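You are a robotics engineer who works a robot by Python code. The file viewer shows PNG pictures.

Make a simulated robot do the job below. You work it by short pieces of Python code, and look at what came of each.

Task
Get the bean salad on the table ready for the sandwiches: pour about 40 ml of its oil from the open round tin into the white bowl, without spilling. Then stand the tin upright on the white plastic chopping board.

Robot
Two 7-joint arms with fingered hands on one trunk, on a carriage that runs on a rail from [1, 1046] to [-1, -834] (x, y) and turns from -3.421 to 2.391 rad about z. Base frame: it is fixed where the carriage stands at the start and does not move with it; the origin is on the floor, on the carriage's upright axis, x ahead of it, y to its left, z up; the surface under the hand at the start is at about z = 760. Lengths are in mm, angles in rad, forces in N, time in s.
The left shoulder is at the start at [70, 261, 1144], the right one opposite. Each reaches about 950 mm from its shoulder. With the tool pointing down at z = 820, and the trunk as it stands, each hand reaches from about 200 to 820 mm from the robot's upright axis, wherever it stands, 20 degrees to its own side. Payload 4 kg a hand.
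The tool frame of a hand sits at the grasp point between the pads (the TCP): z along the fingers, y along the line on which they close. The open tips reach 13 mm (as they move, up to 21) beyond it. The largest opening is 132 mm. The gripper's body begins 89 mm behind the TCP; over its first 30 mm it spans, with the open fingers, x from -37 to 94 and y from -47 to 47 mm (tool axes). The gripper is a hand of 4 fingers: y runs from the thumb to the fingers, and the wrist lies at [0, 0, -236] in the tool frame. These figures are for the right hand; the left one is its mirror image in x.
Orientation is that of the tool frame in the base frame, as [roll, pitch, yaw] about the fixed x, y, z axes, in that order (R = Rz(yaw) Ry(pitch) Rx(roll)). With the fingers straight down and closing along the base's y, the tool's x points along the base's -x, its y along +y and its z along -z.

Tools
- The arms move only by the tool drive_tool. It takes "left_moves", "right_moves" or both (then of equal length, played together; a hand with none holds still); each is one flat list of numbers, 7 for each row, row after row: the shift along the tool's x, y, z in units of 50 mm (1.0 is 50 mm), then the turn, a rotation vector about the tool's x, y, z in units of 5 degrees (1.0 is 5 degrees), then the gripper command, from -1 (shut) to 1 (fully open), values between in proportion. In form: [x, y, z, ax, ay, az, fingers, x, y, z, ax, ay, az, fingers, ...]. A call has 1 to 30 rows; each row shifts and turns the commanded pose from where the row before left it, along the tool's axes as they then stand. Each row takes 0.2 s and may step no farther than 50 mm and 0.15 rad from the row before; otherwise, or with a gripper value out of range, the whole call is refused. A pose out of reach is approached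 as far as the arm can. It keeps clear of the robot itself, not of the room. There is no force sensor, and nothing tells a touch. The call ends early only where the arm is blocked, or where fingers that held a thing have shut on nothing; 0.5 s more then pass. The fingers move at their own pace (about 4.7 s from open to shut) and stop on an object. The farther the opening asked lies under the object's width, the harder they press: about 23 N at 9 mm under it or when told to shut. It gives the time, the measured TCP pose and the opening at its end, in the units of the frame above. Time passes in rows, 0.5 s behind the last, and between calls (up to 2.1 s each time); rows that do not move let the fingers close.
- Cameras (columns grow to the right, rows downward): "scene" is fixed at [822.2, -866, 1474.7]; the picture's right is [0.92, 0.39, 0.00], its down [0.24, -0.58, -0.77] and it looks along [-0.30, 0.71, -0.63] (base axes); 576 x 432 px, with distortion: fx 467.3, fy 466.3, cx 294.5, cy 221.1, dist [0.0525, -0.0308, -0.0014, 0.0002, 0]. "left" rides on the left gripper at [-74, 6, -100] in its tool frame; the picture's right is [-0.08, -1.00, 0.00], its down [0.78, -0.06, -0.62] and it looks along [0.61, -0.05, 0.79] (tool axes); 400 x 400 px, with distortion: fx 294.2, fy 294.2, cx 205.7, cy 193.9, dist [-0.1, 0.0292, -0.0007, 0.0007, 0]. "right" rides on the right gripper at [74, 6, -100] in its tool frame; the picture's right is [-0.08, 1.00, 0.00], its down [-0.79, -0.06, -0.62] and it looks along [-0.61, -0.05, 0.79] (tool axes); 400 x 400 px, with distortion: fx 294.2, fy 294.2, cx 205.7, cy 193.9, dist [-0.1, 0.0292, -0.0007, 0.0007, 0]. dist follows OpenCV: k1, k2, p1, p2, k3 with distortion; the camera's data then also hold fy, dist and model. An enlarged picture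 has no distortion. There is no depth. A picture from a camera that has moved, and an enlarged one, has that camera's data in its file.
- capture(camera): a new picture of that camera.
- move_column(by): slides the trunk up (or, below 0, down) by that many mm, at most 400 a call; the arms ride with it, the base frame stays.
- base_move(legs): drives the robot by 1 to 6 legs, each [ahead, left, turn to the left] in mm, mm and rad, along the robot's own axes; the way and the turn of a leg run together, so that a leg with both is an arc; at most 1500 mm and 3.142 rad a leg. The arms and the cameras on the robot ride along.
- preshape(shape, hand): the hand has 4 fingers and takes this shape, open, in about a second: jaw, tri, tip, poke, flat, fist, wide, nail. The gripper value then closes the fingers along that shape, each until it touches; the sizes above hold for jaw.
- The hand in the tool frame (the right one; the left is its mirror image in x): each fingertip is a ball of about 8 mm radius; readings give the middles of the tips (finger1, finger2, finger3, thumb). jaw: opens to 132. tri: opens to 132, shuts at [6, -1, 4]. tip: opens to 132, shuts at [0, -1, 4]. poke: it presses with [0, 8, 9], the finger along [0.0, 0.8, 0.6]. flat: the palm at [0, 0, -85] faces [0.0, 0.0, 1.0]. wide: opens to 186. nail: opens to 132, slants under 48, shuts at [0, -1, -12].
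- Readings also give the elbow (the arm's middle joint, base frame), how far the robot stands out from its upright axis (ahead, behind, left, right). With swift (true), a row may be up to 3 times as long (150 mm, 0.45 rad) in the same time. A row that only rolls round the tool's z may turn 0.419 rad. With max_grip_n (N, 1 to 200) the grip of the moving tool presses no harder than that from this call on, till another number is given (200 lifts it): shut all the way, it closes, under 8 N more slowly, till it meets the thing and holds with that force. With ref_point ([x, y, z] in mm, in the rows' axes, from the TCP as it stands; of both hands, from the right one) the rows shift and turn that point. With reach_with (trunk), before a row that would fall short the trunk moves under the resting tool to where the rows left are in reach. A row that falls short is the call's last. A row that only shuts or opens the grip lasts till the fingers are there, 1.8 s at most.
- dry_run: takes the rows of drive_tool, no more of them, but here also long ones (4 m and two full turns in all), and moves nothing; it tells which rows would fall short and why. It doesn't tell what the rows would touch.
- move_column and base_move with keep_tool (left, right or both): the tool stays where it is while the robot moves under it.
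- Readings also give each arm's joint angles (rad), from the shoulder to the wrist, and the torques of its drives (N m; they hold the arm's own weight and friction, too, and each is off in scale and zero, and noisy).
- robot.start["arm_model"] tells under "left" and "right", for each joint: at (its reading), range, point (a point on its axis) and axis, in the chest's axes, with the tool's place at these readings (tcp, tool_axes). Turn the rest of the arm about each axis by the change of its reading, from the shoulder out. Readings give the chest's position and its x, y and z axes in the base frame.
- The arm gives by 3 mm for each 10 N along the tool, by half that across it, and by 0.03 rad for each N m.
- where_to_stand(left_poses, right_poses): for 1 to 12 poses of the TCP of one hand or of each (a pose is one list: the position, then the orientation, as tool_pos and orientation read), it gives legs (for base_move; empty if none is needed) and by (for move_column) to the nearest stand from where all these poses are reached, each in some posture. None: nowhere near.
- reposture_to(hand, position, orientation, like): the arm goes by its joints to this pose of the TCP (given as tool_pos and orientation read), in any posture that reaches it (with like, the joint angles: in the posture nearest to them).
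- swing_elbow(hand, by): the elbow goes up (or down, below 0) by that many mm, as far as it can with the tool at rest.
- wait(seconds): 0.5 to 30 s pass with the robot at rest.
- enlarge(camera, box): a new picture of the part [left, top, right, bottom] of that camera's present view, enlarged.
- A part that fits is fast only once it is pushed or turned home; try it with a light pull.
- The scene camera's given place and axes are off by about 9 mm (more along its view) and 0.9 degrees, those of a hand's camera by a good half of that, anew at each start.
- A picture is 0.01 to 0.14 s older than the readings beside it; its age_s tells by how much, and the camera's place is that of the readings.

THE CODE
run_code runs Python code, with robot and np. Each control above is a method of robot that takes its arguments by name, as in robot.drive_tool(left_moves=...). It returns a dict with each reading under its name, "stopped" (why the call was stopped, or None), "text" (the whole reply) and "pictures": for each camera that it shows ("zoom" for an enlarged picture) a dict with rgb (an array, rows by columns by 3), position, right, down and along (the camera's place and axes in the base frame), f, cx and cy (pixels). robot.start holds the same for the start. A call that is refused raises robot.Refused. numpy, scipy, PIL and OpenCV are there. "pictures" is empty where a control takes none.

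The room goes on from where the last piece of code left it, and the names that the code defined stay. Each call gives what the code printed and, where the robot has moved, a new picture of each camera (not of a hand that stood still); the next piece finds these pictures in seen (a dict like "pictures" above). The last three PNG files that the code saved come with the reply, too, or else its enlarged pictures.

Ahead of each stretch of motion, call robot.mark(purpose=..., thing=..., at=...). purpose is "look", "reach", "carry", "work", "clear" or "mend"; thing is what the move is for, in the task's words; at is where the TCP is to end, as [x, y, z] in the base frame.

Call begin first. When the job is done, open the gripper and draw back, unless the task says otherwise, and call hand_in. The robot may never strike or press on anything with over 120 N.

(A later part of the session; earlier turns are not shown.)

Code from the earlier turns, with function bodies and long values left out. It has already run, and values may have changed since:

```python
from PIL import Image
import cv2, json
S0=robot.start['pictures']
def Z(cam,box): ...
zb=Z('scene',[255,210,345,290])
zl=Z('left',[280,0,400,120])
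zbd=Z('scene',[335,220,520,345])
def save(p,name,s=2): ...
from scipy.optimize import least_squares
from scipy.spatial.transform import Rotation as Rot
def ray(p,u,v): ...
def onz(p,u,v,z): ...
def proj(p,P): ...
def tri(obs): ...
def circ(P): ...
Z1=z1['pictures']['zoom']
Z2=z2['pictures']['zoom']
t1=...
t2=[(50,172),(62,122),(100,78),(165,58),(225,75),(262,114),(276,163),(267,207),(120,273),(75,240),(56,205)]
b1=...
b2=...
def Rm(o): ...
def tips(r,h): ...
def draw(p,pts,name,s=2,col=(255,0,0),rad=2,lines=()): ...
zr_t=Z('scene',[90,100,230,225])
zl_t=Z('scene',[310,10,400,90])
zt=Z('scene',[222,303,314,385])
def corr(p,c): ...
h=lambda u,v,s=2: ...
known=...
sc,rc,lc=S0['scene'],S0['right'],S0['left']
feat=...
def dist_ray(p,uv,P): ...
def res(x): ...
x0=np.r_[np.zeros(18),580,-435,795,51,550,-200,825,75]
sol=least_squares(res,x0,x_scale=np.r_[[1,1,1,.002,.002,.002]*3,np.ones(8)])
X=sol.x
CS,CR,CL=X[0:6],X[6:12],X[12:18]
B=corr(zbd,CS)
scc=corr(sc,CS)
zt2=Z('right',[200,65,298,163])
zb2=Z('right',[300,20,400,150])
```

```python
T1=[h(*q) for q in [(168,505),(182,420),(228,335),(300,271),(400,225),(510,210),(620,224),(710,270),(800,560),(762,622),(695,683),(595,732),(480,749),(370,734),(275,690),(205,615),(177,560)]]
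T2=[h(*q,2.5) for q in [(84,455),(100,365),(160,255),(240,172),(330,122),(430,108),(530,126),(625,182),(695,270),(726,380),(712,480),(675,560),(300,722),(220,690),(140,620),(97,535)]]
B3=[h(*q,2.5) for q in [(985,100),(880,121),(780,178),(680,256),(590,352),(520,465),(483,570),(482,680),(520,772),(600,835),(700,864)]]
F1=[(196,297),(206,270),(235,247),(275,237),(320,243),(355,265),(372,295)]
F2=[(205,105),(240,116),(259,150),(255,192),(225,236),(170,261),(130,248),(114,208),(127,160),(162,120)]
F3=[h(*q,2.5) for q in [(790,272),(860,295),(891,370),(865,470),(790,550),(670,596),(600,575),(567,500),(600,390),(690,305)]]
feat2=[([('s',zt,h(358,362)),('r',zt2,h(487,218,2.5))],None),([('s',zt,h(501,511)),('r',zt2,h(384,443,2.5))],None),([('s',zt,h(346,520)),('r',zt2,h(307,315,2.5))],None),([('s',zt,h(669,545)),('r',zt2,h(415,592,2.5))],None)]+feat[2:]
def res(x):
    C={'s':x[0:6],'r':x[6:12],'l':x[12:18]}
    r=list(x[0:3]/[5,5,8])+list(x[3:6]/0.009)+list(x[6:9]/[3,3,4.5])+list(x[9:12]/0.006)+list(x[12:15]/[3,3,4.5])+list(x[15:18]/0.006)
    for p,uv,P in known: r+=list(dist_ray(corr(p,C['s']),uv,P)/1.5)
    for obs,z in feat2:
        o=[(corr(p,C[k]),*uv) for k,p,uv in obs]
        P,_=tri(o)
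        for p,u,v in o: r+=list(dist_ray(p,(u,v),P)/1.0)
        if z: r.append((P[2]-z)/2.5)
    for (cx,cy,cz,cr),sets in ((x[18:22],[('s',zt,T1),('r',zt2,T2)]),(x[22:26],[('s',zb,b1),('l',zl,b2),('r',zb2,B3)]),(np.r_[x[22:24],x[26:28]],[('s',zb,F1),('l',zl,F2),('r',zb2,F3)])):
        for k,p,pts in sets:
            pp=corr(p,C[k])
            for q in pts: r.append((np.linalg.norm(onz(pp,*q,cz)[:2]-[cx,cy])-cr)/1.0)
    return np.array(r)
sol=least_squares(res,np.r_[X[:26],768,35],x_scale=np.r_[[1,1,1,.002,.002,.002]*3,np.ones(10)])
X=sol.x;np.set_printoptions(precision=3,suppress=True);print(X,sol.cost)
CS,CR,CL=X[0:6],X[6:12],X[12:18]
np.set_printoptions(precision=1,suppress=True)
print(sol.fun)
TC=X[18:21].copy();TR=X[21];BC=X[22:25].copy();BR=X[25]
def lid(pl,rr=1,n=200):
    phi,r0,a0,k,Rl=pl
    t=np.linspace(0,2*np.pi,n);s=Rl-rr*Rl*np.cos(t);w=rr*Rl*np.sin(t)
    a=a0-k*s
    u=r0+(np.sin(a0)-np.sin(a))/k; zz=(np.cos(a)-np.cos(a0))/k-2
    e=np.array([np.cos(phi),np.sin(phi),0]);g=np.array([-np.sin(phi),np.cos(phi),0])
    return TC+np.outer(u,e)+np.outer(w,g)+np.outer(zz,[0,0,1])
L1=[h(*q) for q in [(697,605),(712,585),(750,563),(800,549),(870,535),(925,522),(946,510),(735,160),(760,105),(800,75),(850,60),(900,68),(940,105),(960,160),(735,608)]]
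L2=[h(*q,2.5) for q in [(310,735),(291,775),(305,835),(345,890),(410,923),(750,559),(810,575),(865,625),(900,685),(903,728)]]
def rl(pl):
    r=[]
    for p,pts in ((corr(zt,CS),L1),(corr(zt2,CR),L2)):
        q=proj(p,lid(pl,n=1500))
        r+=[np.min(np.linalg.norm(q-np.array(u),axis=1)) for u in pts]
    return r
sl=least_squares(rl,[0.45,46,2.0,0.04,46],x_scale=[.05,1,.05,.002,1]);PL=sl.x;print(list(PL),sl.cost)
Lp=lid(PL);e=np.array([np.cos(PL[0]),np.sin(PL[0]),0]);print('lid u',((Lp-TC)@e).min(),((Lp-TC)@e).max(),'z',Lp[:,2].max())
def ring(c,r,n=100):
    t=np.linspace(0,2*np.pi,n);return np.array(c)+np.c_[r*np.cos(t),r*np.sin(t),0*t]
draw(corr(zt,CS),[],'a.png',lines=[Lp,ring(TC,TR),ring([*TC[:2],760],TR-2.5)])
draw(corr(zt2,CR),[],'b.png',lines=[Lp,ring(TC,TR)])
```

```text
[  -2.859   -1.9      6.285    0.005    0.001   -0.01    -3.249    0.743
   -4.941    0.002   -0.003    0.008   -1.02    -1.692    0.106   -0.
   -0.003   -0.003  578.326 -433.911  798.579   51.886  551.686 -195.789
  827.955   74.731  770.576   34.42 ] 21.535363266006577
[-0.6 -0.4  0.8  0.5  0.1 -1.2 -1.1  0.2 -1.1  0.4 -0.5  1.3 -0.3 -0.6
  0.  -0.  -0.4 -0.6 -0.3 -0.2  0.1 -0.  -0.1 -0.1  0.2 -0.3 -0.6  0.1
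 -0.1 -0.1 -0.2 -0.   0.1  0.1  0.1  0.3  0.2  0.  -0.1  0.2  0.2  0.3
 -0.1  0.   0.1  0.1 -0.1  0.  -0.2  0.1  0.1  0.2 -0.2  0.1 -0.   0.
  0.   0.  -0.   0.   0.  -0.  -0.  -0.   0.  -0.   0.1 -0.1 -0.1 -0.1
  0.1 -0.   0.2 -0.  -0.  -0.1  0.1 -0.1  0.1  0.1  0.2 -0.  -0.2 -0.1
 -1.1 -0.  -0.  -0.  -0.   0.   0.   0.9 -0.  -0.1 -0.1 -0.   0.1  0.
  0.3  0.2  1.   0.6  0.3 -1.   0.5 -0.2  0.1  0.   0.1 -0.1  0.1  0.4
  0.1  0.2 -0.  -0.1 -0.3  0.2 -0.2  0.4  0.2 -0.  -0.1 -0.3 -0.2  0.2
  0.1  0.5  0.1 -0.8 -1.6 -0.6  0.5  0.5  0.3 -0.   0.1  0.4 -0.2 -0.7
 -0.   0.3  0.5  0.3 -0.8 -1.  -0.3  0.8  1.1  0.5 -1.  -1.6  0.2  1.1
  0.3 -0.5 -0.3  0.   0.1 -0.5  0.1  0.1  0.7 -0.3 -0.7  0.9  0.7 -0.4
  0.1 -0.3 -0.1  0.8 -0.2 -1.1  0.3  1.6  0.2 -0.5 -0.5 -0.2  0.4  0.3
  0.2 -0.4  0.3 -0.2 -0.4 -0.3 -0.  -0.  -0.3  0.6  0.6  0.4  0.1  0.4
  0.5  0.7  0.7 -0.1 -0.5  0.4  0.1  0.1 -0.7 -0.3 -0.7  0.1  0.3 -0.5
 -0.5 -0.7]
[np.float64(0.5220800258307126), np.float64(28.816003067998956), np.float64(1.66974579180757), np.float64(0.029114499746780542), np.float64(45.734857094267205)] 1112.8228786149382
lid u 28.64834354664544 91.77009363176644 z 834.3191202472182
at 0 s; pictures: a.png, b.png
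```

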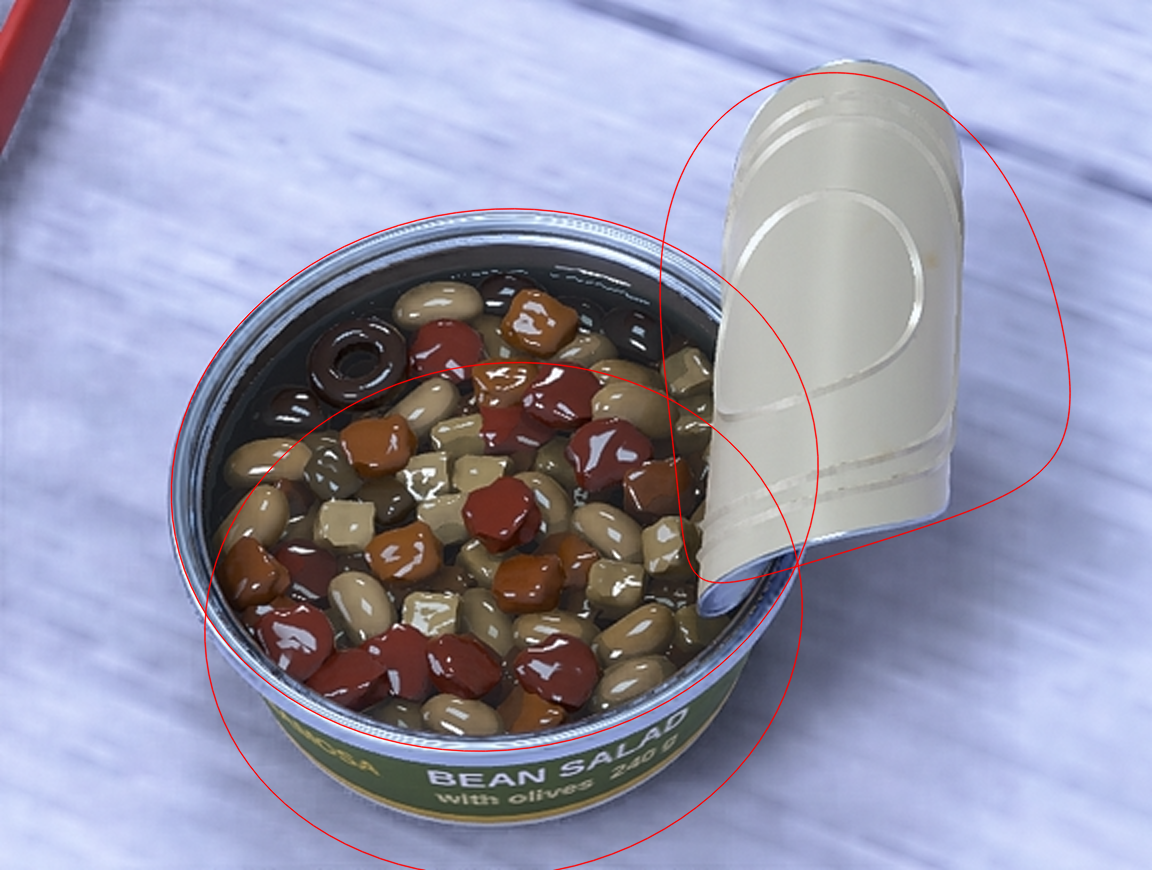

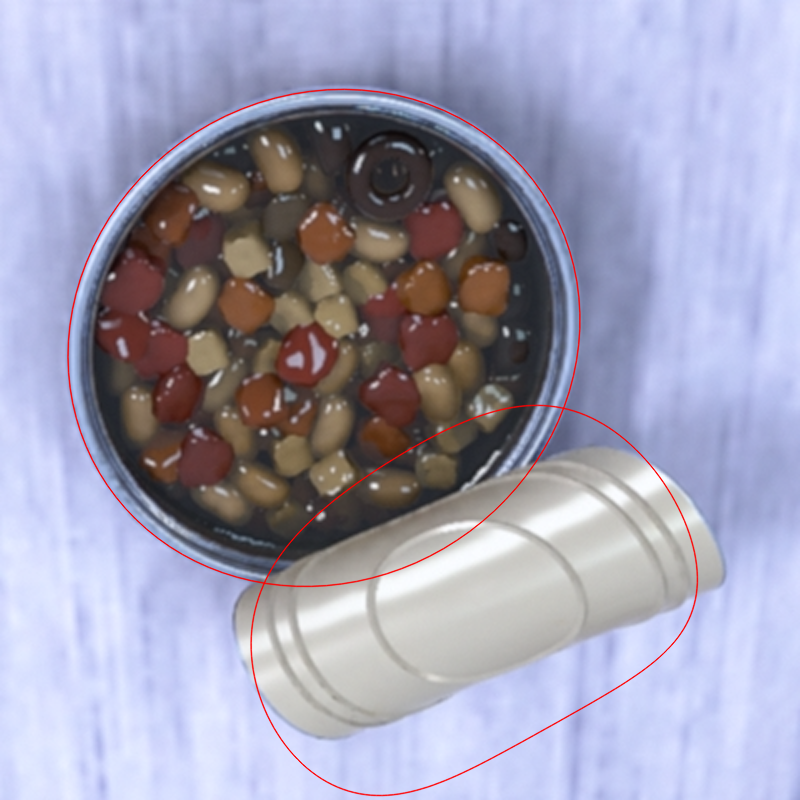

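```python
def lid(pl,rr=1,n=200):
    phi,r0,a0,k,Rl,k2=pl
    t=np.linspace(0,2*np.pi,n);s=Rl-rr*Rl*np.cos(t);w=rr*Rl*np.sin(t)
    ss=np.linspace(0,2*Rl,200);a=a0-k*ss-k2*ss**2/100;ds=ss[1]
    u=r0+np.interp(s,ss,np.cumsum(np.cos(a))*ds); zz=np.interp(s,ss,np.cumsum(np.sin(a))*ds)-2
    e=np.array([np.cos(phi),np.sin(phi),0]);g=np.array([-np.sin(phi),np.cos(phi),0])
    return TC+np.outer(u,e)+np.outer(w,g)+np.outer(zz,[0,0,1])
best=None
for a0 in (1.2,1.6,2.0):
  for k,k2 in ((0.04,0),(0.01,0.04),(0.03,0.02)):
    s_=least_squares(lambda p:rl(p)+[(p[1]-46)*2],[0.47,46,a0,k,46,k2],x_scale=[.05,1,.05,.002,1,.002])
    if best is None or s_.cost<best.cost: best=s_
PL=best.x;print(list(np.round(PL,3)),best.cost)
Lp=lid(PL);e=np.array([np.cos(PL[0]),np.sin(PL[0]),0]);print('lid u',((Lp-TC)@e).min(),((Lp-TC)@e).max(),'z',Lp[:,2].max())
draw(corr(zt,CS),[],'a.png',lines=[Lp,ring([*TC[:2],760],41)])
draw(corr(zt2,CR),[],'b.png',lines=[Lp])
# bowl outer profile from silhouette: the least distance of silhouette rays from the axis at each z
sil=[(97,235),(108,264),(125,293),(150,321),(180,344),(215,362),(250,372),(285,375),(320,371),(360,360),(400,338),(430,313),(455,281),(472,248)]
pb=corr(zb,CS)
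for z in range(762,830,4):
    d=[np.linalg.norm(onz(pb,*q,z)[:2]-BC[:2]) for q in sil]
    print(z,round(min(d[:8]),1),round(min(d[7:]),1),int(np.argmin(d)))
draw(pb,[],'c.png',lines=[ring(BC,BR),ring([*BC[:2],X[26]],X[27])])
```

```text
[np.float64(0.464), np.float64(40.319), np.float64(2.022), np.float64(0.023), np.float64(48.818), np.float64(0.028)] 1141.166454717324
lid u 36.43641196073523 75.518423221199 z 837.3326605671992
762 34.2 34.2 7
766 38.0 38.0 7
770 41.8 41.8 7
774 45.7 45.6 8
778 49.5 49.2 8
782 53.4 52.9 8
786 57.1 56.6 8
790 60.0 60.0 9
794 63.0 62.6 10
798 65.3 65.3 3
802 67.5 67.4 11
806 69.3 69.5 2
810 70.6 70.8 1
814 71.9 72.3 1
818 72.7 73.3 0
822 73.4 74.2 0
826 74.4 75.3 0
at 0 s; pictures: a.png, b.png, c.png
```

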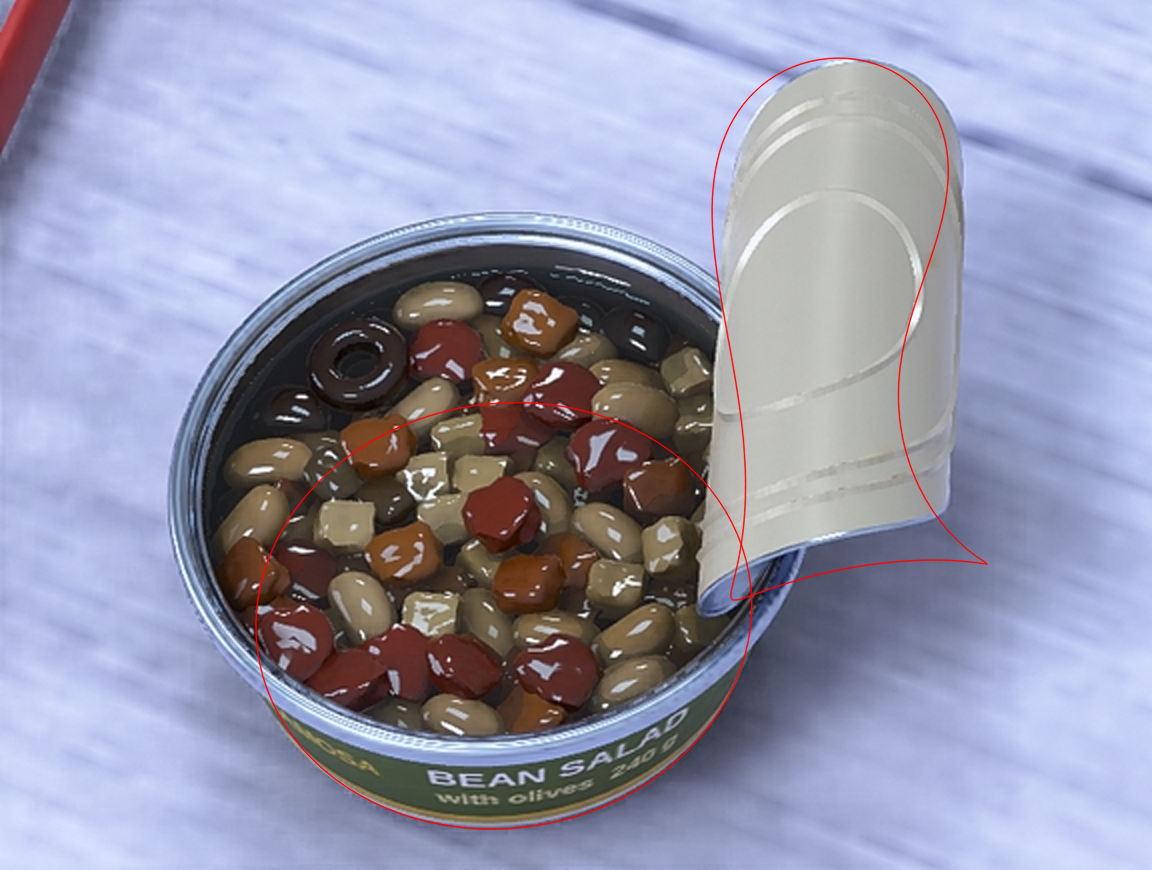

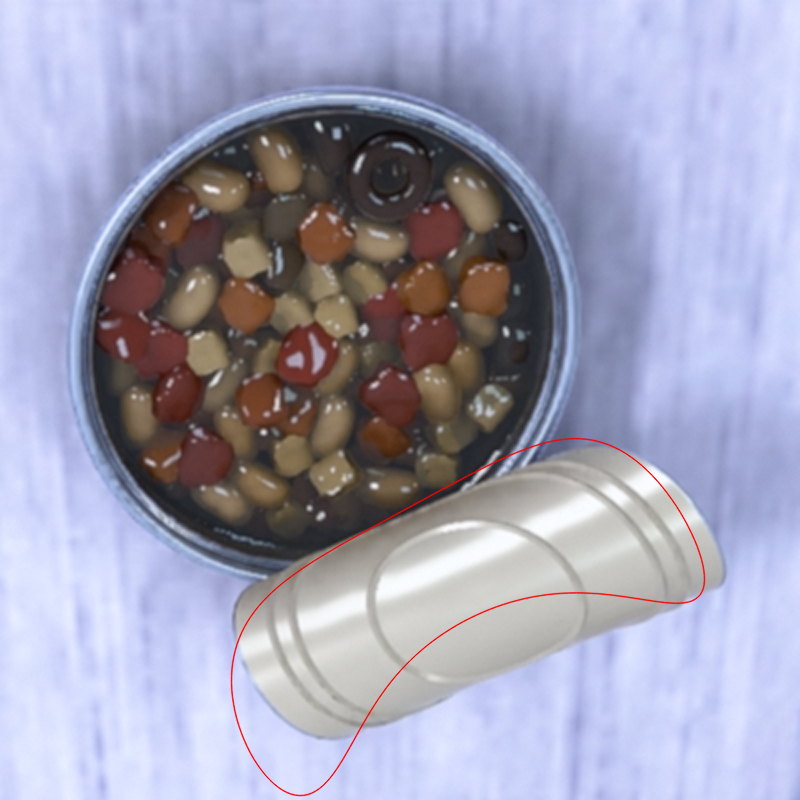

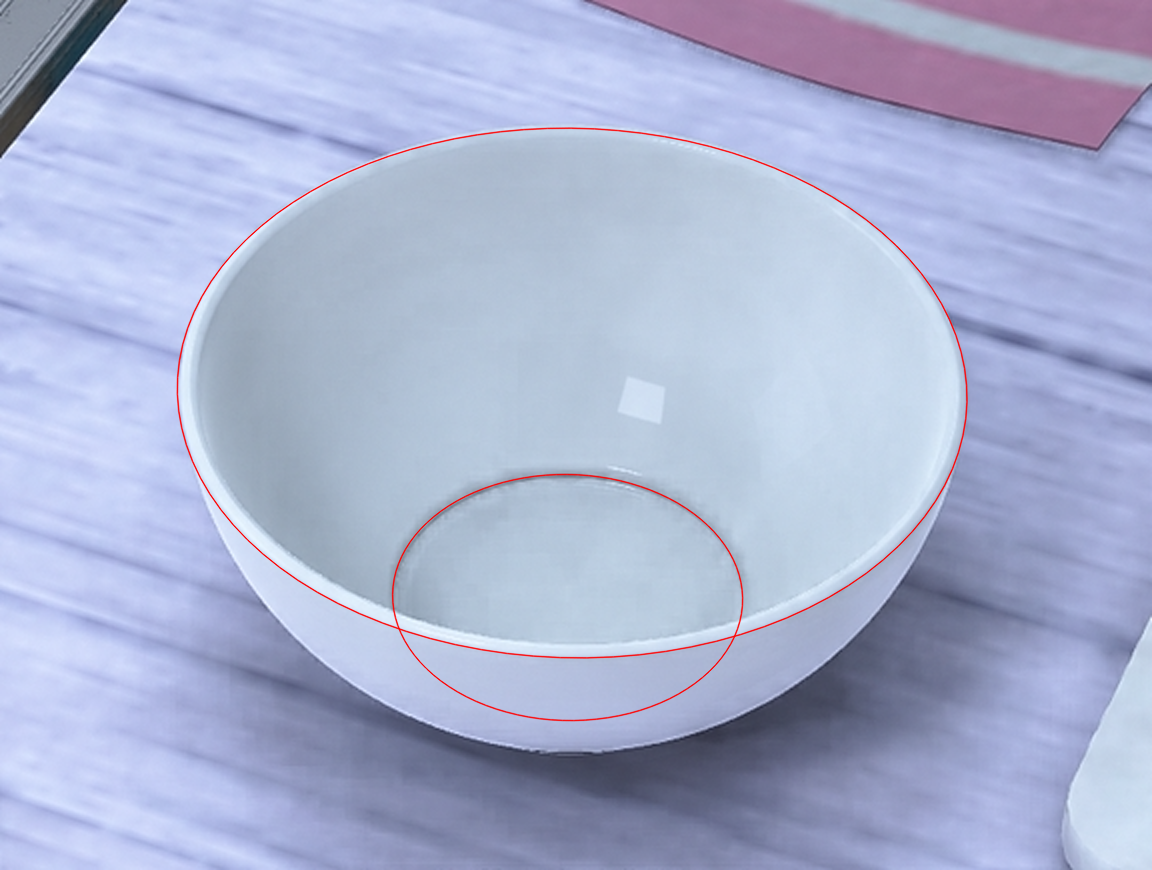

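```python
a=onz(corr(zt2,CR),*h(380,697,2.5),822);b=onz(corr(zt2,CR),*h(660,581,2.5),822);d=b-a;print(np.arctan2(-d[0],d[1]))
a=onz(corr(zt,CS),*h(706,500),822);b=onz(corr(zt,CS),*h(724,230),822);d=b-a;print(np.arctan2(-d[0],d[1]),(a-TC)@e)
a=onz(corr(zt,CS),*h(950,480),822);b=onz(corr(zt,CS),*h(964,200),822);d=b-a;print(np.arctan2(-d[0],d[1]),(a-TC)@e)
from scipy.spatial.transform import Slerp
from scipy.interpolate import CubicSpline, PchipInterpolator
last=robot.start
def pose(r=None):
    r=r or last
    return np.array(r['right_tool_pos'],float),Rm(r['right_orientation'])
def Rtool(phi,th=0):
    # fingers down, lid side (tool -x) toward heading phi; th tips the tool +x side down
    return Rot.from_euler('z',phi).as_matrix()@Rot.from_euler('y',-th).as_matrix()@np.diag([-1.,1,-1])
def rows(start,poses,g):
    p,R=start;out=[]
    for i,(q,Q) in enumerate(poses):
        gi=g[i] if hasattr(g,'__len__') else g
        out+=list(R.T@(q-p)/50)+list(Rot.from_matrix(R.T@Q).as_rotvec()/np.radians(5))+[gi]
        p,R=q,Q
    return [float(v) for v in out]
def ease(n): t=np.arange(1,n+1)/n; return (1-np.cos(np.pi*t))/2
def line(a,b,n):
    sl=Slerp([0,1],Rot.from_matrix([a[1],b[1]]))
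    return [(a[0]+(b[0]-a[0])*s,sl(min(s,1)).as_matrix()) for s in ease(n)]
PHI=0.44
LIP=np.array([52,0,-8.])
def pourpose(th,lip,phi=PHI):
    R=Rtool(phi,th);return np.array(lip)-R@LIP,R
G=np.array([TC[0],TC[1],790.])
path=[(G+[0,0,85],Rtool(PHI)),(G,Rtool(PHI)),(G+[0,0,90],Rtool(PHI)),pourpose(0,[BC[0],BC[1],880]),pourpose(.3,[BC[0],BC[1],865]),pourpose(.8,[BC[0],BC[1],852])]
print(robot.dry_run(right_moves=rows(pose(),path,1))['text'])
```

```text
0.347753570205935
0.36924948581132605 33.245865152808456
0.3455242576942125 71.15736666296111
right hand would fall short: row 4, 5 (row 4: joint 1, 2 at its end (1 is at the shoulder); short by 65.0 mm and 0.0 rad; another posture of the arm reaches the last pose; with reach_with the robot looks for a place from which the rows are in reach)
right fingertips at the last pose, as now bent (base frame): [[549.0, -117.0, 863.0], [563.0, -110.0, 880.0], [578.0, -103.0, 896.0], [626.0, -245.0, 881.0]]
at 0 s; pictures: scene
```

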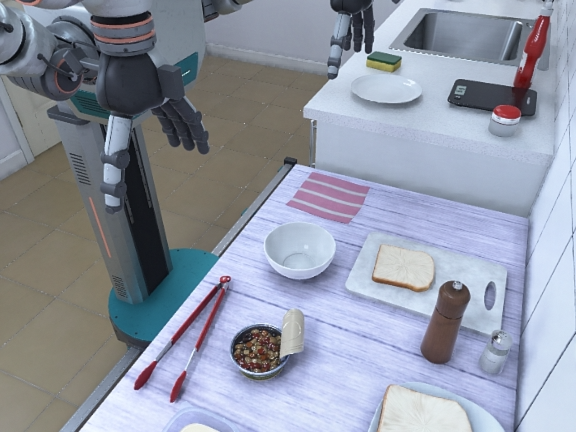

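```python
PHI=0.355
AM=robot.start['arm_model']['right']
q0=np.array(AM['at']);LIM=np.array(AM['range']);PT=np.array(AM['point']);AX=np.array(AM['axis']);AX/=np.linalg.norm(AX,axis=1)[:,None]
def rv(a,t):
    K=np.array([[0,-a[2],a[1]],[a[2],0,-a[0]],[-a[1],a[0],0]]);return np.eye(3)+np.sin(t)*K+(1-np.cos(t))*K@K
def fk(q,base=(0.7,0,1144.2,0)):
    R=rv([0,0,1],base[3]);t=np.array(base[:3],float);pts=[]
    for i in range(7):
        pts.append(R@PT[i]+t)
        Ri=rv(AX[i],q[i]-q0[i]);t=t+R@(PT[i]-Ri@PT[i]);R=R@Ri
    return R@np.array(AM['tcp'])+t,R@np.array(AM['tool_axes']).T,np.array(pts)
def ik(P,R,qi,base=(0.7,0,1144.2,0),w=0.5):
    def f(q):
        p,Q,_=fk(q,base);return np.r_[p-P,300*Rot.from_matrix(Q@R.T).as_rotvec(),w*(q-qi)]
    s=least_squares(f,np.clip(qi,LIM[:,0]+.031,LIM[:,1]-.031),bounds=(LIM[:,0]+.03,LIM[:,1]-.03),max_nfev=60)
    return s.x,np.linalg.norm(s.fun[:6])
rng=np.random.default_rng(0)
np.set_printoptions(precision=2,suppress=True,linewidth=160)
def family(P,R,base=(0.7,0,1144.2,0),n=40):
    out=[]
    for i in range(n):
        q,e_=ik(P,R,rng.uniform(LIM[:,0],LIM[:,1]),base)
        if e_<1: out.append((np.min(np.minimum(q-LIM[:,0],LIM[:,1]-q)),q,fk(q,base)[2][3]))
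    out.sort(key=lambda a:a[2][2])
    return out
for nm,ps in [('pre',(G+[0,0,85],Rtool(PHI))),('pour0',pourpose(0,[BC[0],BC[1],880],PHI)),('pour45',pourpose(.8,[BC[0],BC[1],852],PHI))]:
    print(nm)
    for m,q,el in family(*ps): print(round(m,2),q,el.round())
```

```text
pre
0.03 [ 0.82  0.88 -0.61  1.8   1.18 -1.98 -1.31] [ 273. -536.  992.]
0.03 [ 1.09 -0.33  1.06  1.8   1.97  1.98 -0.06] [ 399. -166.  992.]
0.03 [ 1.1  -0.3   0.88  1.43 -1.   -1.98 -2.78] [ 403. -175.  996.]
0.03 [ 0.85  0.85 -0.45  1.43 -2.14  1.98  1.41] [ 282. -532.  996.]
0.03 [ 0.85  0.85 -0.45  1.43 -2.14  1.98  1.41] [ 282. -532.  996.]
0.14 [ 0.93  0.96 -0.79  1.81  1.27 -1.87 -1.27] [ 268. -555. 1024.]
0.31 [ 1.17  1.06 -1.14  1.82  1.4  -1.69 -1.22] [ 265. -573. 1076.]
0.06 [ 1.83 -0.34  2.09  1.41 -1.9  -1.2  -2.86] [ 423. -162. 1222.]
0.03 [-1.12  2.18  0.75  1.41 -1.23  1.19  1.5 ] [ 289. -554. 1224.]
0.04 [-1.12  2.19  0.74  1.41 -1.22  1.19  1.49] [ 290. -553. 1225.]
0.03 [ 1.84 -0.37  2.    1.82  1.39  1.19 -0.14] [ 418. -152. 1228.]
0.05 [-1.1   2.19  0.71  1.41 -1.2   1.17  1.49] [ 290. -551. 1229.]
0.03 [ 2.09  0.91 -2.54  1.42 -1.14  1.12  1.47] [ 294. -544. 1243.]
0.03 [ 2.09  0.91 -2.54  1.42 -1.14  1.12  1.47] [ 294. -544. 1243.]
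0.14 [-1.01  2.21  0.7   1.81  1.81 -1.12 -1.25] [ 285. -549. 1249.]
0.07 [ 1.92 -0.33  2.1   1.81  1.32  1.11 -0.12] [ 416. -166. 1252.]
0.17 [-0.98  2.29  0.45  1.43 -1.03  1.04  1.42] [ 299. -532. 1264.]
0.11 [ 1.97 -0.29  2.18  1.81  1.26  1.04 -0.1 ] [ 413. -178. 1270.]
0.21 [-0.93  2.35  0.33  1.44 -0.92  0.97  1.38] [ 304. -519. 1281.]
0.16 [ 2.03 -0.25  2.25  1.8   1.19  0.97 -0.06] [ 409. -194. 1289.]
0.03 [ 2.07 -0.17  2.54  1.46 -2.34 -0.9  -2.68] [ 408. -216. 1299.]
0.21 [ 2.08 -0.2   2.32  1.8   1.11  0.9  -0.03] [ 404. -211. 1306.]
0.18 [ 2.12 -0.14  2.39  1.79  1.03  0.84  0.02] [ 399. -229. 1320.]
0.03 [-0.85  2.54  0.02  1.49 -0.58  0.8   1.18] [ 322. -473. 1323.]
0.03 [2.21 0.   2.54 1.76 0.77 0.71 0.19] [ 384. -279. 1347.]
pour0
0.03 [ 1.05  0.48 -0.97  1.8   1.17 -1.98 -0.83] [ 377. -410.  989.]
0.03 [ 1.05  0.48 -0.97  1.8   1.17 -1.98 -0.83] [ 377. -410.  989.]
0.03 [ 1.05  0.48 -0.97  1.8   1.17 -1.98 -0.83] [ 377. -410.  989.]
0.29 [ 1.3   0.56 -1.23  1.4  -1.83  1.72  2.  ] [ 393. -434. 1067.]
0.44 [ 1.47  0.58 -1.5   1.4  -1.66  1.57  2.03] [ 397. -440. 1112.]
0.55 [ 1.58  0.58 -1.69  1.4  -1.54  1.46  2.03] [ 399. -439. 1144.]
0.55 [ 1.59  0.61 -1.69  1.82  1.56 -1.46 -0.72] [ 393. -450. 1145.]
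0.62 [ 1.66  0.57 -1.82  1.4  -1.46  1.39  2.03] [ 400. -436. 1165.]
0.43 [ 1.84  0.51 -2.13  1.41 -1.25  1.2   1.99] [ 401. -420. 1218.]
0.29 [ 1.92  0.47 -2.27  1.42 -1.14  1.12  1.95] [ 400. -408. 1242.]
0.32 [ 1.99  0.46 -2.24  1.81  1.87 -1.05 -0.78] [ 394. -403. 1266.]
pour45
0.27 [ 0.29 -0.04 -0.24  2.25  0.1  -1.74 -1.61] [ 206. -239.  796.]
0.12 [ 0.32  0.14  0.03  2.15 -2.74  1.67  1.4 ] [ 215. -315.  804.]
0.23 [ 0.35  0.36 -0.5   2.28  0.3  -1.6  -1.19] [ 219. -378.  822.]
0.24 [ 0.37  0.37 -0.14  2.12 -2.62  1.58  1.63] [ 227. -390.  830.]
0.22 [ 0.45  0.57 -0.67  2.3   0.37 -1.49 -0.97] [ 234. -445.  862.]
0.33 [ 0.46  0.54 -0.31  2.11 -2.53  1.48  1.82] [ 240. -446.  867.]
0.21 [ 0.72  0.83 -1.05  2.31  0.43 -1.3  -0.64] [ 261. -519.  952.]
0.21 [ 0.75  0.85 -1.09  2.31  0.43 -1.28 -0.62] [ 263. -523.  959.]
0.21 [ 0.79  0.87 -1.14  2.31  0.43 -1.26 -0.59] [ 267. -528.  970.]
0.2 [ 0.82  0.88 -1.17  2.31  0.43 -1.25 -0.57] [ 268. -530.  975.]
0.43 [ 0.92  0.9  -0.96  2.08 -2.38  1.19  2.27] [ 283. -536. 1006.]
0.44 [ 1.01  0.92 -1.07  2.08 -2.37  1.15  2.33] [ 288. -541. 1025.]
0.21 [ 1.11  0.96 -1.52  2.31  0.42 -1.12 -0.37] [ 286. -548. 1039.]
0.21 [ 1.15  0.96 -1.57  2.31  0.42 -1.11 -0.35] [ 289. -549. 1048.]
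0.44 [ 1.28  0.95 -1.39  2.07 -2.35  1.04  2.48] [ 304. -547. 1081.]
0.44 [ 1.36  0.95 -1.49  2.07 -2.34  1.01  2.53] [ 308. -546. 1097.]
0.03 [ 1.95  0.8  -2.54  2.27  0.21 -0.79  0.29] [ 333. -516. 1220.]
0.04 [-1.01  2.53  0.34  2.23  0.02 -0.68  0.66] [ 349. -468. 1284.]
0.03 [-1.    2.54  0.33  2.23  0.01 -0.67  0.68] [ 349. -465. 1287.]
0.03 [ 2.14  0.59 -2.45  2.1  -2.51  0.65 -2.97] [ 354. -451. 1296.]
0.03 [ 2.14  0.59 -2.45  2.1  -2.51  0.65 -2.97] [ 354. -451. 1296.]
0.03 [ 2.19  0.5  -2.54  2.11 -2.58  0.63 -2.81] [ 358. -424. 1318.]
at 0 s; pictures: none, as the robot has not moved
```

```python
PRE=G+[0,0,120]
qpre,e_=ik(PRE,Rtool(PHI),np.array([1.55,1.1,-1.6,1.4,-1.6,1.5,1.5]));print(qpre,e_,fk(qpre)[2][3])
for s in np.linspace(0,1,11):
    p,R,pts=fk(q0+(qpre-q0)*s);print(round(s,1),p.round(),R[:,2],pts[3].round())
q=qpre
for nm,ps in [('grasp',(G,Rtool(PHI))),('p0',pourpose(0,[BC[0],BC[1],880],PHI)),('p20',pourpose(.35,[BC[0],BC[1],862],PHI)),('p45',pourpose(.8,[BC[0],BC[1],852],PHI)),('p0',pourpose(0,[BC[0],BC[1],880],PHI))]:
    q,e_=ik(*ps,q);print(nm,q,round(e_,1),fk(q)[2][3].round())
for psi in (0.6,0.7,0.8,0.9,1.0):
    qq=q
    for s in np.linspace(0,1,6): qq,e_=ik(*ps,qq,(0.7,0,1144,psi*s))
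    q2,e2=ik(np.array([885,-105,802]),Rtool(PHI),qq,(0.7,0,1144,psi));print(psi,qq,round(e_,1),q2,round(e2,1))
```

```text
[ 1.59  1.07 -1.59  1.4  -1.56  1.57  1.55] 0.00010089486834596867 [ 276.72 -573.   1146.68]
0.0 [ 472. -477. 1157.] [ 0. -0. -1.] [ 141. -523. 1402.]
0.1 [ 442. -545. 1144.] [ 0.05  0.04 -1.  ] [  96. -558. 1370.]
0.2 [ 415. -591. 1111.] [ 0.08  0.09 -0.99] [  65. -587. 1328.]
0.3 [ 400. -616. 1065.] [ 0.09  0.16 -0.98] [  49. -609. 1279.]
0.4 [ 400. -619. 1014.] [ 0.09  0.22 -0.97] [  50. -625. 1229.]
0.5 [ 414. -604.  966.] [ 0.07  0.27 -0.96] [  67. -633. 1183.]
0.6 [ 439. -575.  927.] [ 0.04  0.3  -0.95] [  98. -634. 1146.]
0.7 [ 471. -538.  902.] [ 0.    0.29 -0.96] [ 139. -628. 1123.]
0.8 [ 507. -499.  890.] [-0.02  0.24 -0.97] [ 186. -616. 1115.]
0.9 [ 543. -463.  893.] [-0.03  0.14 -0.99] [ 233. -597. 1123.]
1.0 [ 578. -434.  910.] [ 0.  0. -1.] [ 277. -573. 1147.]
grasp [ 1.4   1.04 -1.64  1.35 -1.61  1.34  1.53] 0.0 [ 284. -566. 1104.]
p0 [ 1.54  0.58 -1.62  1.4  -1.59  1.5   2.03] 0.0 [ 398. -440. 1132.]
p20 [ 1.5   0.76 -1.58  1.72 -1.84  1.24  2.22] 0.0 [ 362. -495. 1124.]
p45 [ 1.37  0.95 -1.49  2.07 -2.34  1.01  2.53] 0.0 [ 308. -546. 1097.]
p0 [ 1.43  0.58 -1.44  1.4  -1.7   1.6   2.02] 0.0 [ 396. -440. 1101.]
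0.6 [ 1.33  1.58 -1.43  1.94 -1.61  1.47  2.18] 0.0 [ 1.36  0.77 -1.43  0.4  -1.62  1.43  1.44] 0.0
0.7 [ 1.32  1.75 -1.47  1.99 -1.59  1.43  2.16] 0.0 [ 1.33  0.99 -1.46  0.6  -1.57  1.41  1.52] 0.0
0.8 [ 1.33  1.93 -1.51  2.03 -1.57  1.38  2.12] 0.0 [ 1.3   1.18 -1.5   0.73 -1.5   1.37  1.56] 0.0
0.9 [ 1.34  2.11 -1.57  2.06 -1.56  1.35  2.06] 0.0 [ 1.28  1.36 -1.56  0.82 -1.43  1.33  1.57] 0.0
1.0 [ 1.36  2.28 -1.62  2.07 -1.55  1.32  2.  ] 0.0 [ 1.29  1.52 -1.66  0.89 -1.34  1.28  1.55] 0.0
at 0 s; pictures: none, as the robot has not moved
```

```python
robot.mark(purpose='reach',thing='open round tin',at=[float(v) for v in G])
ori=Rot.from_matrix(Rtool(PHI)).as_euler('xyz')
last=robot.reposture_to(hand='right',position=[float(v) for v in PRE],orientation=[float(v) for v in ori],like=[float(v) for v in qpre])
print(last['text'])
```

```text
time: 3.5
left_tool_pos: [559.5, 6.5, 1146.4]
left_orientation: [-3.141, -0.001, -3.141]
left_finger_gap: 131.7
left_shape: jaw
left_fingertips: [[-22.8, 74.5, 4.7], [-0.4, 74.1, 5.1], [23.2, 74.3, 5.4], [-0.1, -76.5, 3.9]]
left_joint angles: [1.937, 0.155, -1.464, 1.091, -1.314, 1.874, -0.576]
left_joint torques: [21.37, 4.18, 9.93, -2.72, 0.87, -0.02, -0.44]
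left_elbow: [416.2, 287.1, 1276.9]
right_tool_pos: [578.4, -435.0, 910.5]
right_orientation: [-3.141, 0.0, -2.791]
right_finger_gap: 132.1
right_shape: jaw
right_fingertips: [[23.2, 74.7, 5.1], [0.0, 73.7, 5.2], [-22.4, 73.2, 5.1], [0.4, -74.7, 3.8]]
right_joint angles: [1.573, 1.07, -1.553, 1.398, -1.573, 1.59, 1.548]
right_joint torques: [13.38, 0.09, 11.39, 1.81, 1.05, 0.14, 0.05]
right_elbow: [276.3, -575.0, 1141.1]
trunk travel left (down, up): [-621.0, 319.0]
robot x, y, heading: [2.3, 1.6, 0.003]
stands out: [665.0, 218.0, 1257.0, 1044.0]
chest position: [0.2, -0.6, 1138.8]
chest axes: [[1.0, -0.0001, 0.0], [0.0001, 1.0, 0.0], [0.0, 0.0, 1.0]]
at 3 s; pictures: scene, right
```

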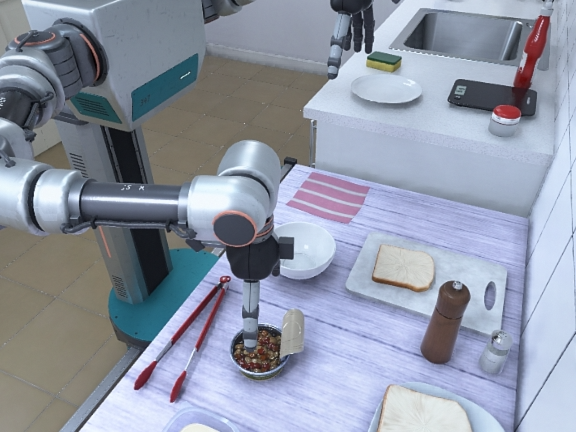

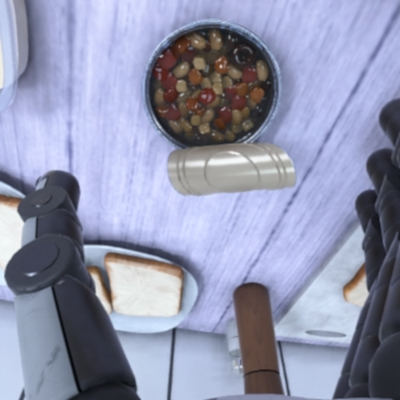

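```python
p1=Z('right',[125,10,315,200]);print({a:b for a,b in p1.items() if a!='rgb'})
P,R=pose();print(R.T@(p1['position']-P))
draw(corr(p1,CR),[],'a.png',s=2.5,lines=[ring(TC,TR)])
s1=Z('scene',[205,270,325,390]);draw(corr(s1,CS),tips(last,'right'),'b.png',lines=[ring(TC,TR)])
```

```text
{'position': array([ 505.6, -454.8, 1007.7]), 'right': array([-0.27,  0.96,  0.  ]), 'down': array([0.76, 0.21, 0.62]), 'along': array([ 0.59,  0.17, -0.79]), 'f': 591.4, 'cx': 169.6, 'cy': 387.5, 'age_s': 0.028}
[ 75.17   6.35 -97.2 ]
at 3 s; pictures: a.png, b.png
```

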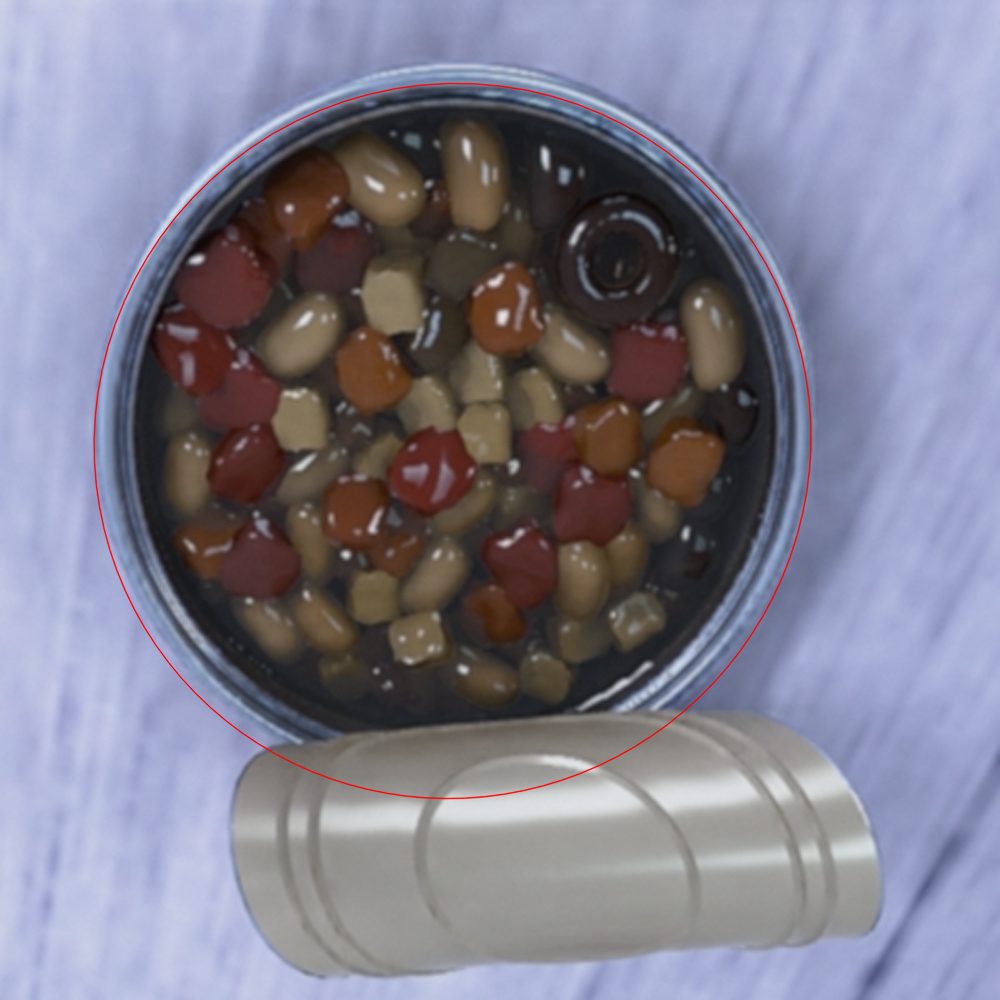

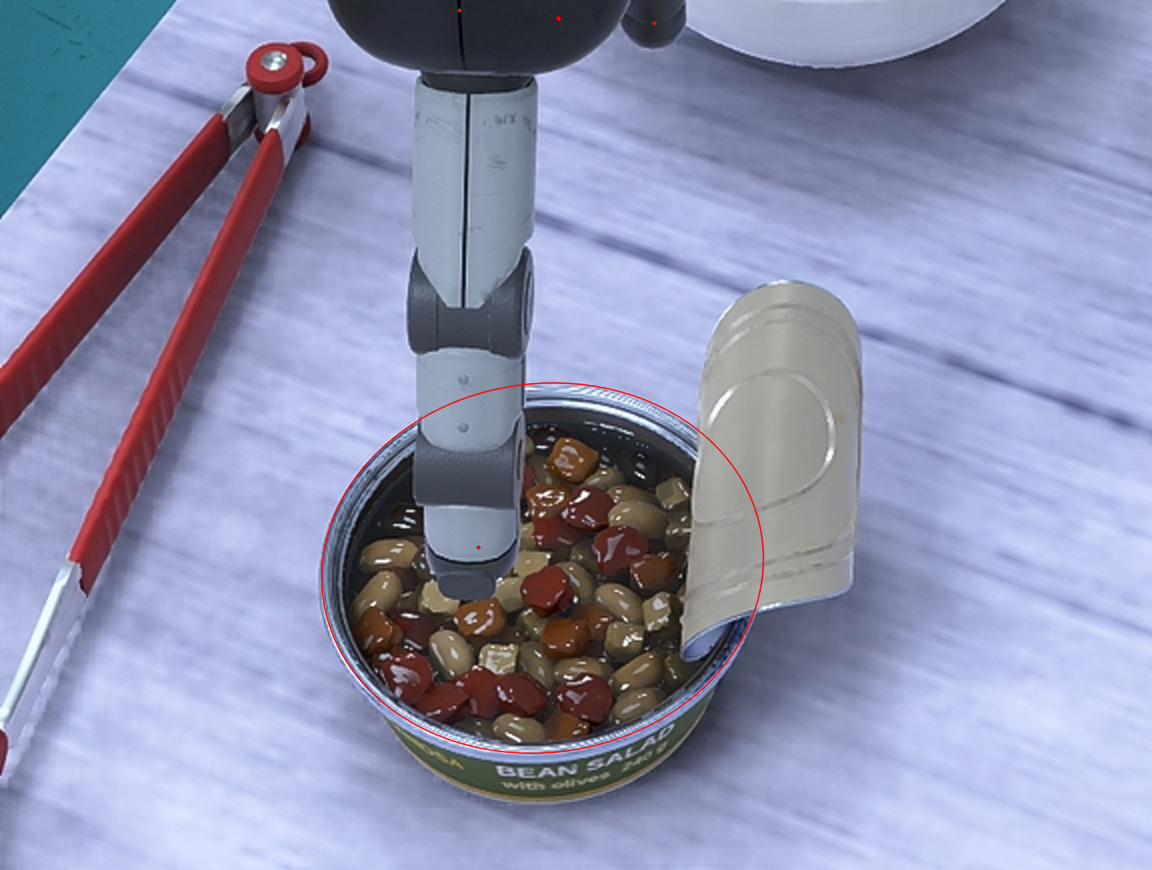

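```python
T3=[h(*q,2.5) for q in [(465,62),(600,88),(715,162),(790,275),(818,410),(790,555),(715,668),(670,706),(280,737),(190,665),(122,550),(99,430),(122,300),(200,170),(320,91)]]
known2=known+[(s1,h(654,16),tips(last,'right')[2]),(s1,h(473,545),tips(last,'right')[3])]
feat3=[(feat2[0][0]+[('r',p1,h(617,259,2.5))],None),(feat2[1][0]+[('r',p1,h(431,471,2.5))],None),(feat2[2][0]+[('r',p1,h(392,298,2.5))],None),(feat2[3][0]+[('r',p1,h(418,639,2.5))],None)]+feat2[4:]
def res(x):
    C={'s':x[0:6],'r':x[6:12],'l':x[12:18]}
    r=list(x[0:3]/[5,5,8])+list(x[3:6]/0.009)+list(x[6:9]/[3,3,4.5])+list(x[9:12]/0.006)+list(x[12:15]/[3,3,4.5])+list(x[15:18]/0.006)
    for p,uv,P in known2: r+=list(dist_ray(corr(p,C['s']),uv,P)/1.5)
    for obs,z in feat3:
        o=[(corr(p,C[k]),*uv) for k,p,uv in obs]
        P,_=tri(o)
        for p,u,v in o: r+=list(dist_ray(p,(u,v),P)/1.0)
        if z: r.append((P[2]-z)/2.5)
    for (cx,cy,cz,cr),sets in ((x[18:22],[('s',zt,T1),('r',zt2,T2),('r',p1,T3)]),(x[22:26],[('s',zb,b1),('l',zl,b2),('r',zb2,B3)]),(np.r_[x[22:24],x[26:28]],[('s',zb,F1),('l',zl,F2),('r',zb2,F3)])):
        for k,p,pts in sets:
            pp=corr(p,C[k])
            for q in pts: r.append((np.linalg.norm(onz(pp,*q,cz)[:2]-[cx,cy])-cr)/1.0)
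    return np.array(r)
sol=least_squares(res,X,x_scale=np.r_[[1,1,1,.002,.002,.002]*3,np.ones(10)])
X=sol.x;np.set_printoptions(precision=3,suppress=True);print(X,sol.cost)
CS,CR,CL=X[0:6],X[6:12],X[12:18];TC=X[18:21].copy();TR=X[21];BC=X[22:25].copy();BR=X[25]
pc=corr(p1,CR)
a=onz(pc,*h(235,825,2.5),833);b=onz(pc,*h(835,785,2.5),833);d=b-a;print(np.arctan2(-d[0],d[1]),(a+b)/2-TC,np.linalg.norm(d))
a=onz(pc,*h(325,977,2.5),825);b=onz(pc,*h(865,934,2.5),825);d=b-a;print(np.arctan2(-d[0],d[1]),(a+b)/2-TC)
```

```text
[  -1.557   -1.245    4.891    0.005   -0.001   -0.01    -5.416    4.403   -4.265    0.009   -0.       0.005   -1.002   -1.514    0.271   -0.      -0.002
   -0.004  578.325 -434.983  798.553   51.875  551.363 -196.294  827.582   74.838  770.081   34.491] 25.638664938621847
0.34419957638916615 [31.086 19.492 34.447] 85.25163635754926
0.36628822837969827 [59.728 39.315 26.447]
at 3 s; pictures: none, as the robot has not moved
```

```python
G=np.array([577.5,-434.3,790.])
robot.mark(purpose='reach',thing='open round tin',at=[float(v) for v in G])
cmd=(G,Rtool(PHI))
ps=line(pose(),cmd,7)+[cmd]
last=robot.drive_tool(right_moves=rows(pose(),ps,[1]*7+[-1]),max_grip_n=15)
def show(r=None):
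    r=r or last
    for k in ('stopped','time','right_tool_pos','right_orientation','right_finger_gap','right_fingertips','right_joint angles','right_joint torques','chest position'): print(k,r[k])
show()
```

```text
stopped None
time 8.0
right_tool_pos [578.3, -433.4, 789.6]
right_orientation [3.14, 0.0, -2.783]
right_finger_gap 83.4
right_fingertips [[22.8, 45.1, 5.1], [-0.4, 50.4, 4.9], [-22.4, 47.4, 5.0], [-0.2, -57.9, 3.1]]
right_joint angles [1.372, 1.037, -1.604, 1.347, -1.623, 1.351, 1.529]
right_joint torques [13.19, 2.57, 11.04, 2.05, 1.38, 0.18, 0.03]
chest position [0.4, 0.2, 1143.1]
at 8 s; pictures: scene, right
```

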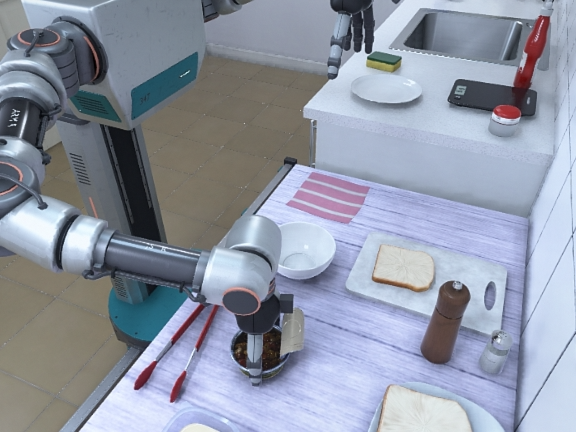

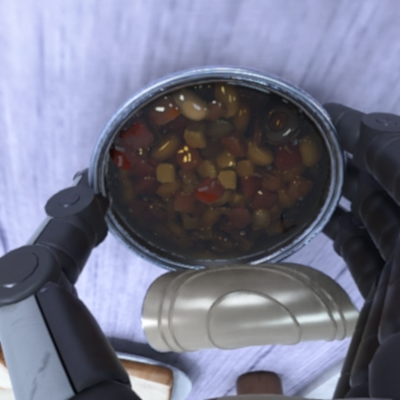

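```python
p2=Z('right',[70,45,370,345]);save(p2,'a.png',2.5)
s2=Z('scene',[215,305,315,395]);draw(corr(s2,CS),tips(last,'right'),'b.png',lines=[ring(TC,TR)])
```

```text
at 9 s; pictures: a.png, b.png
```

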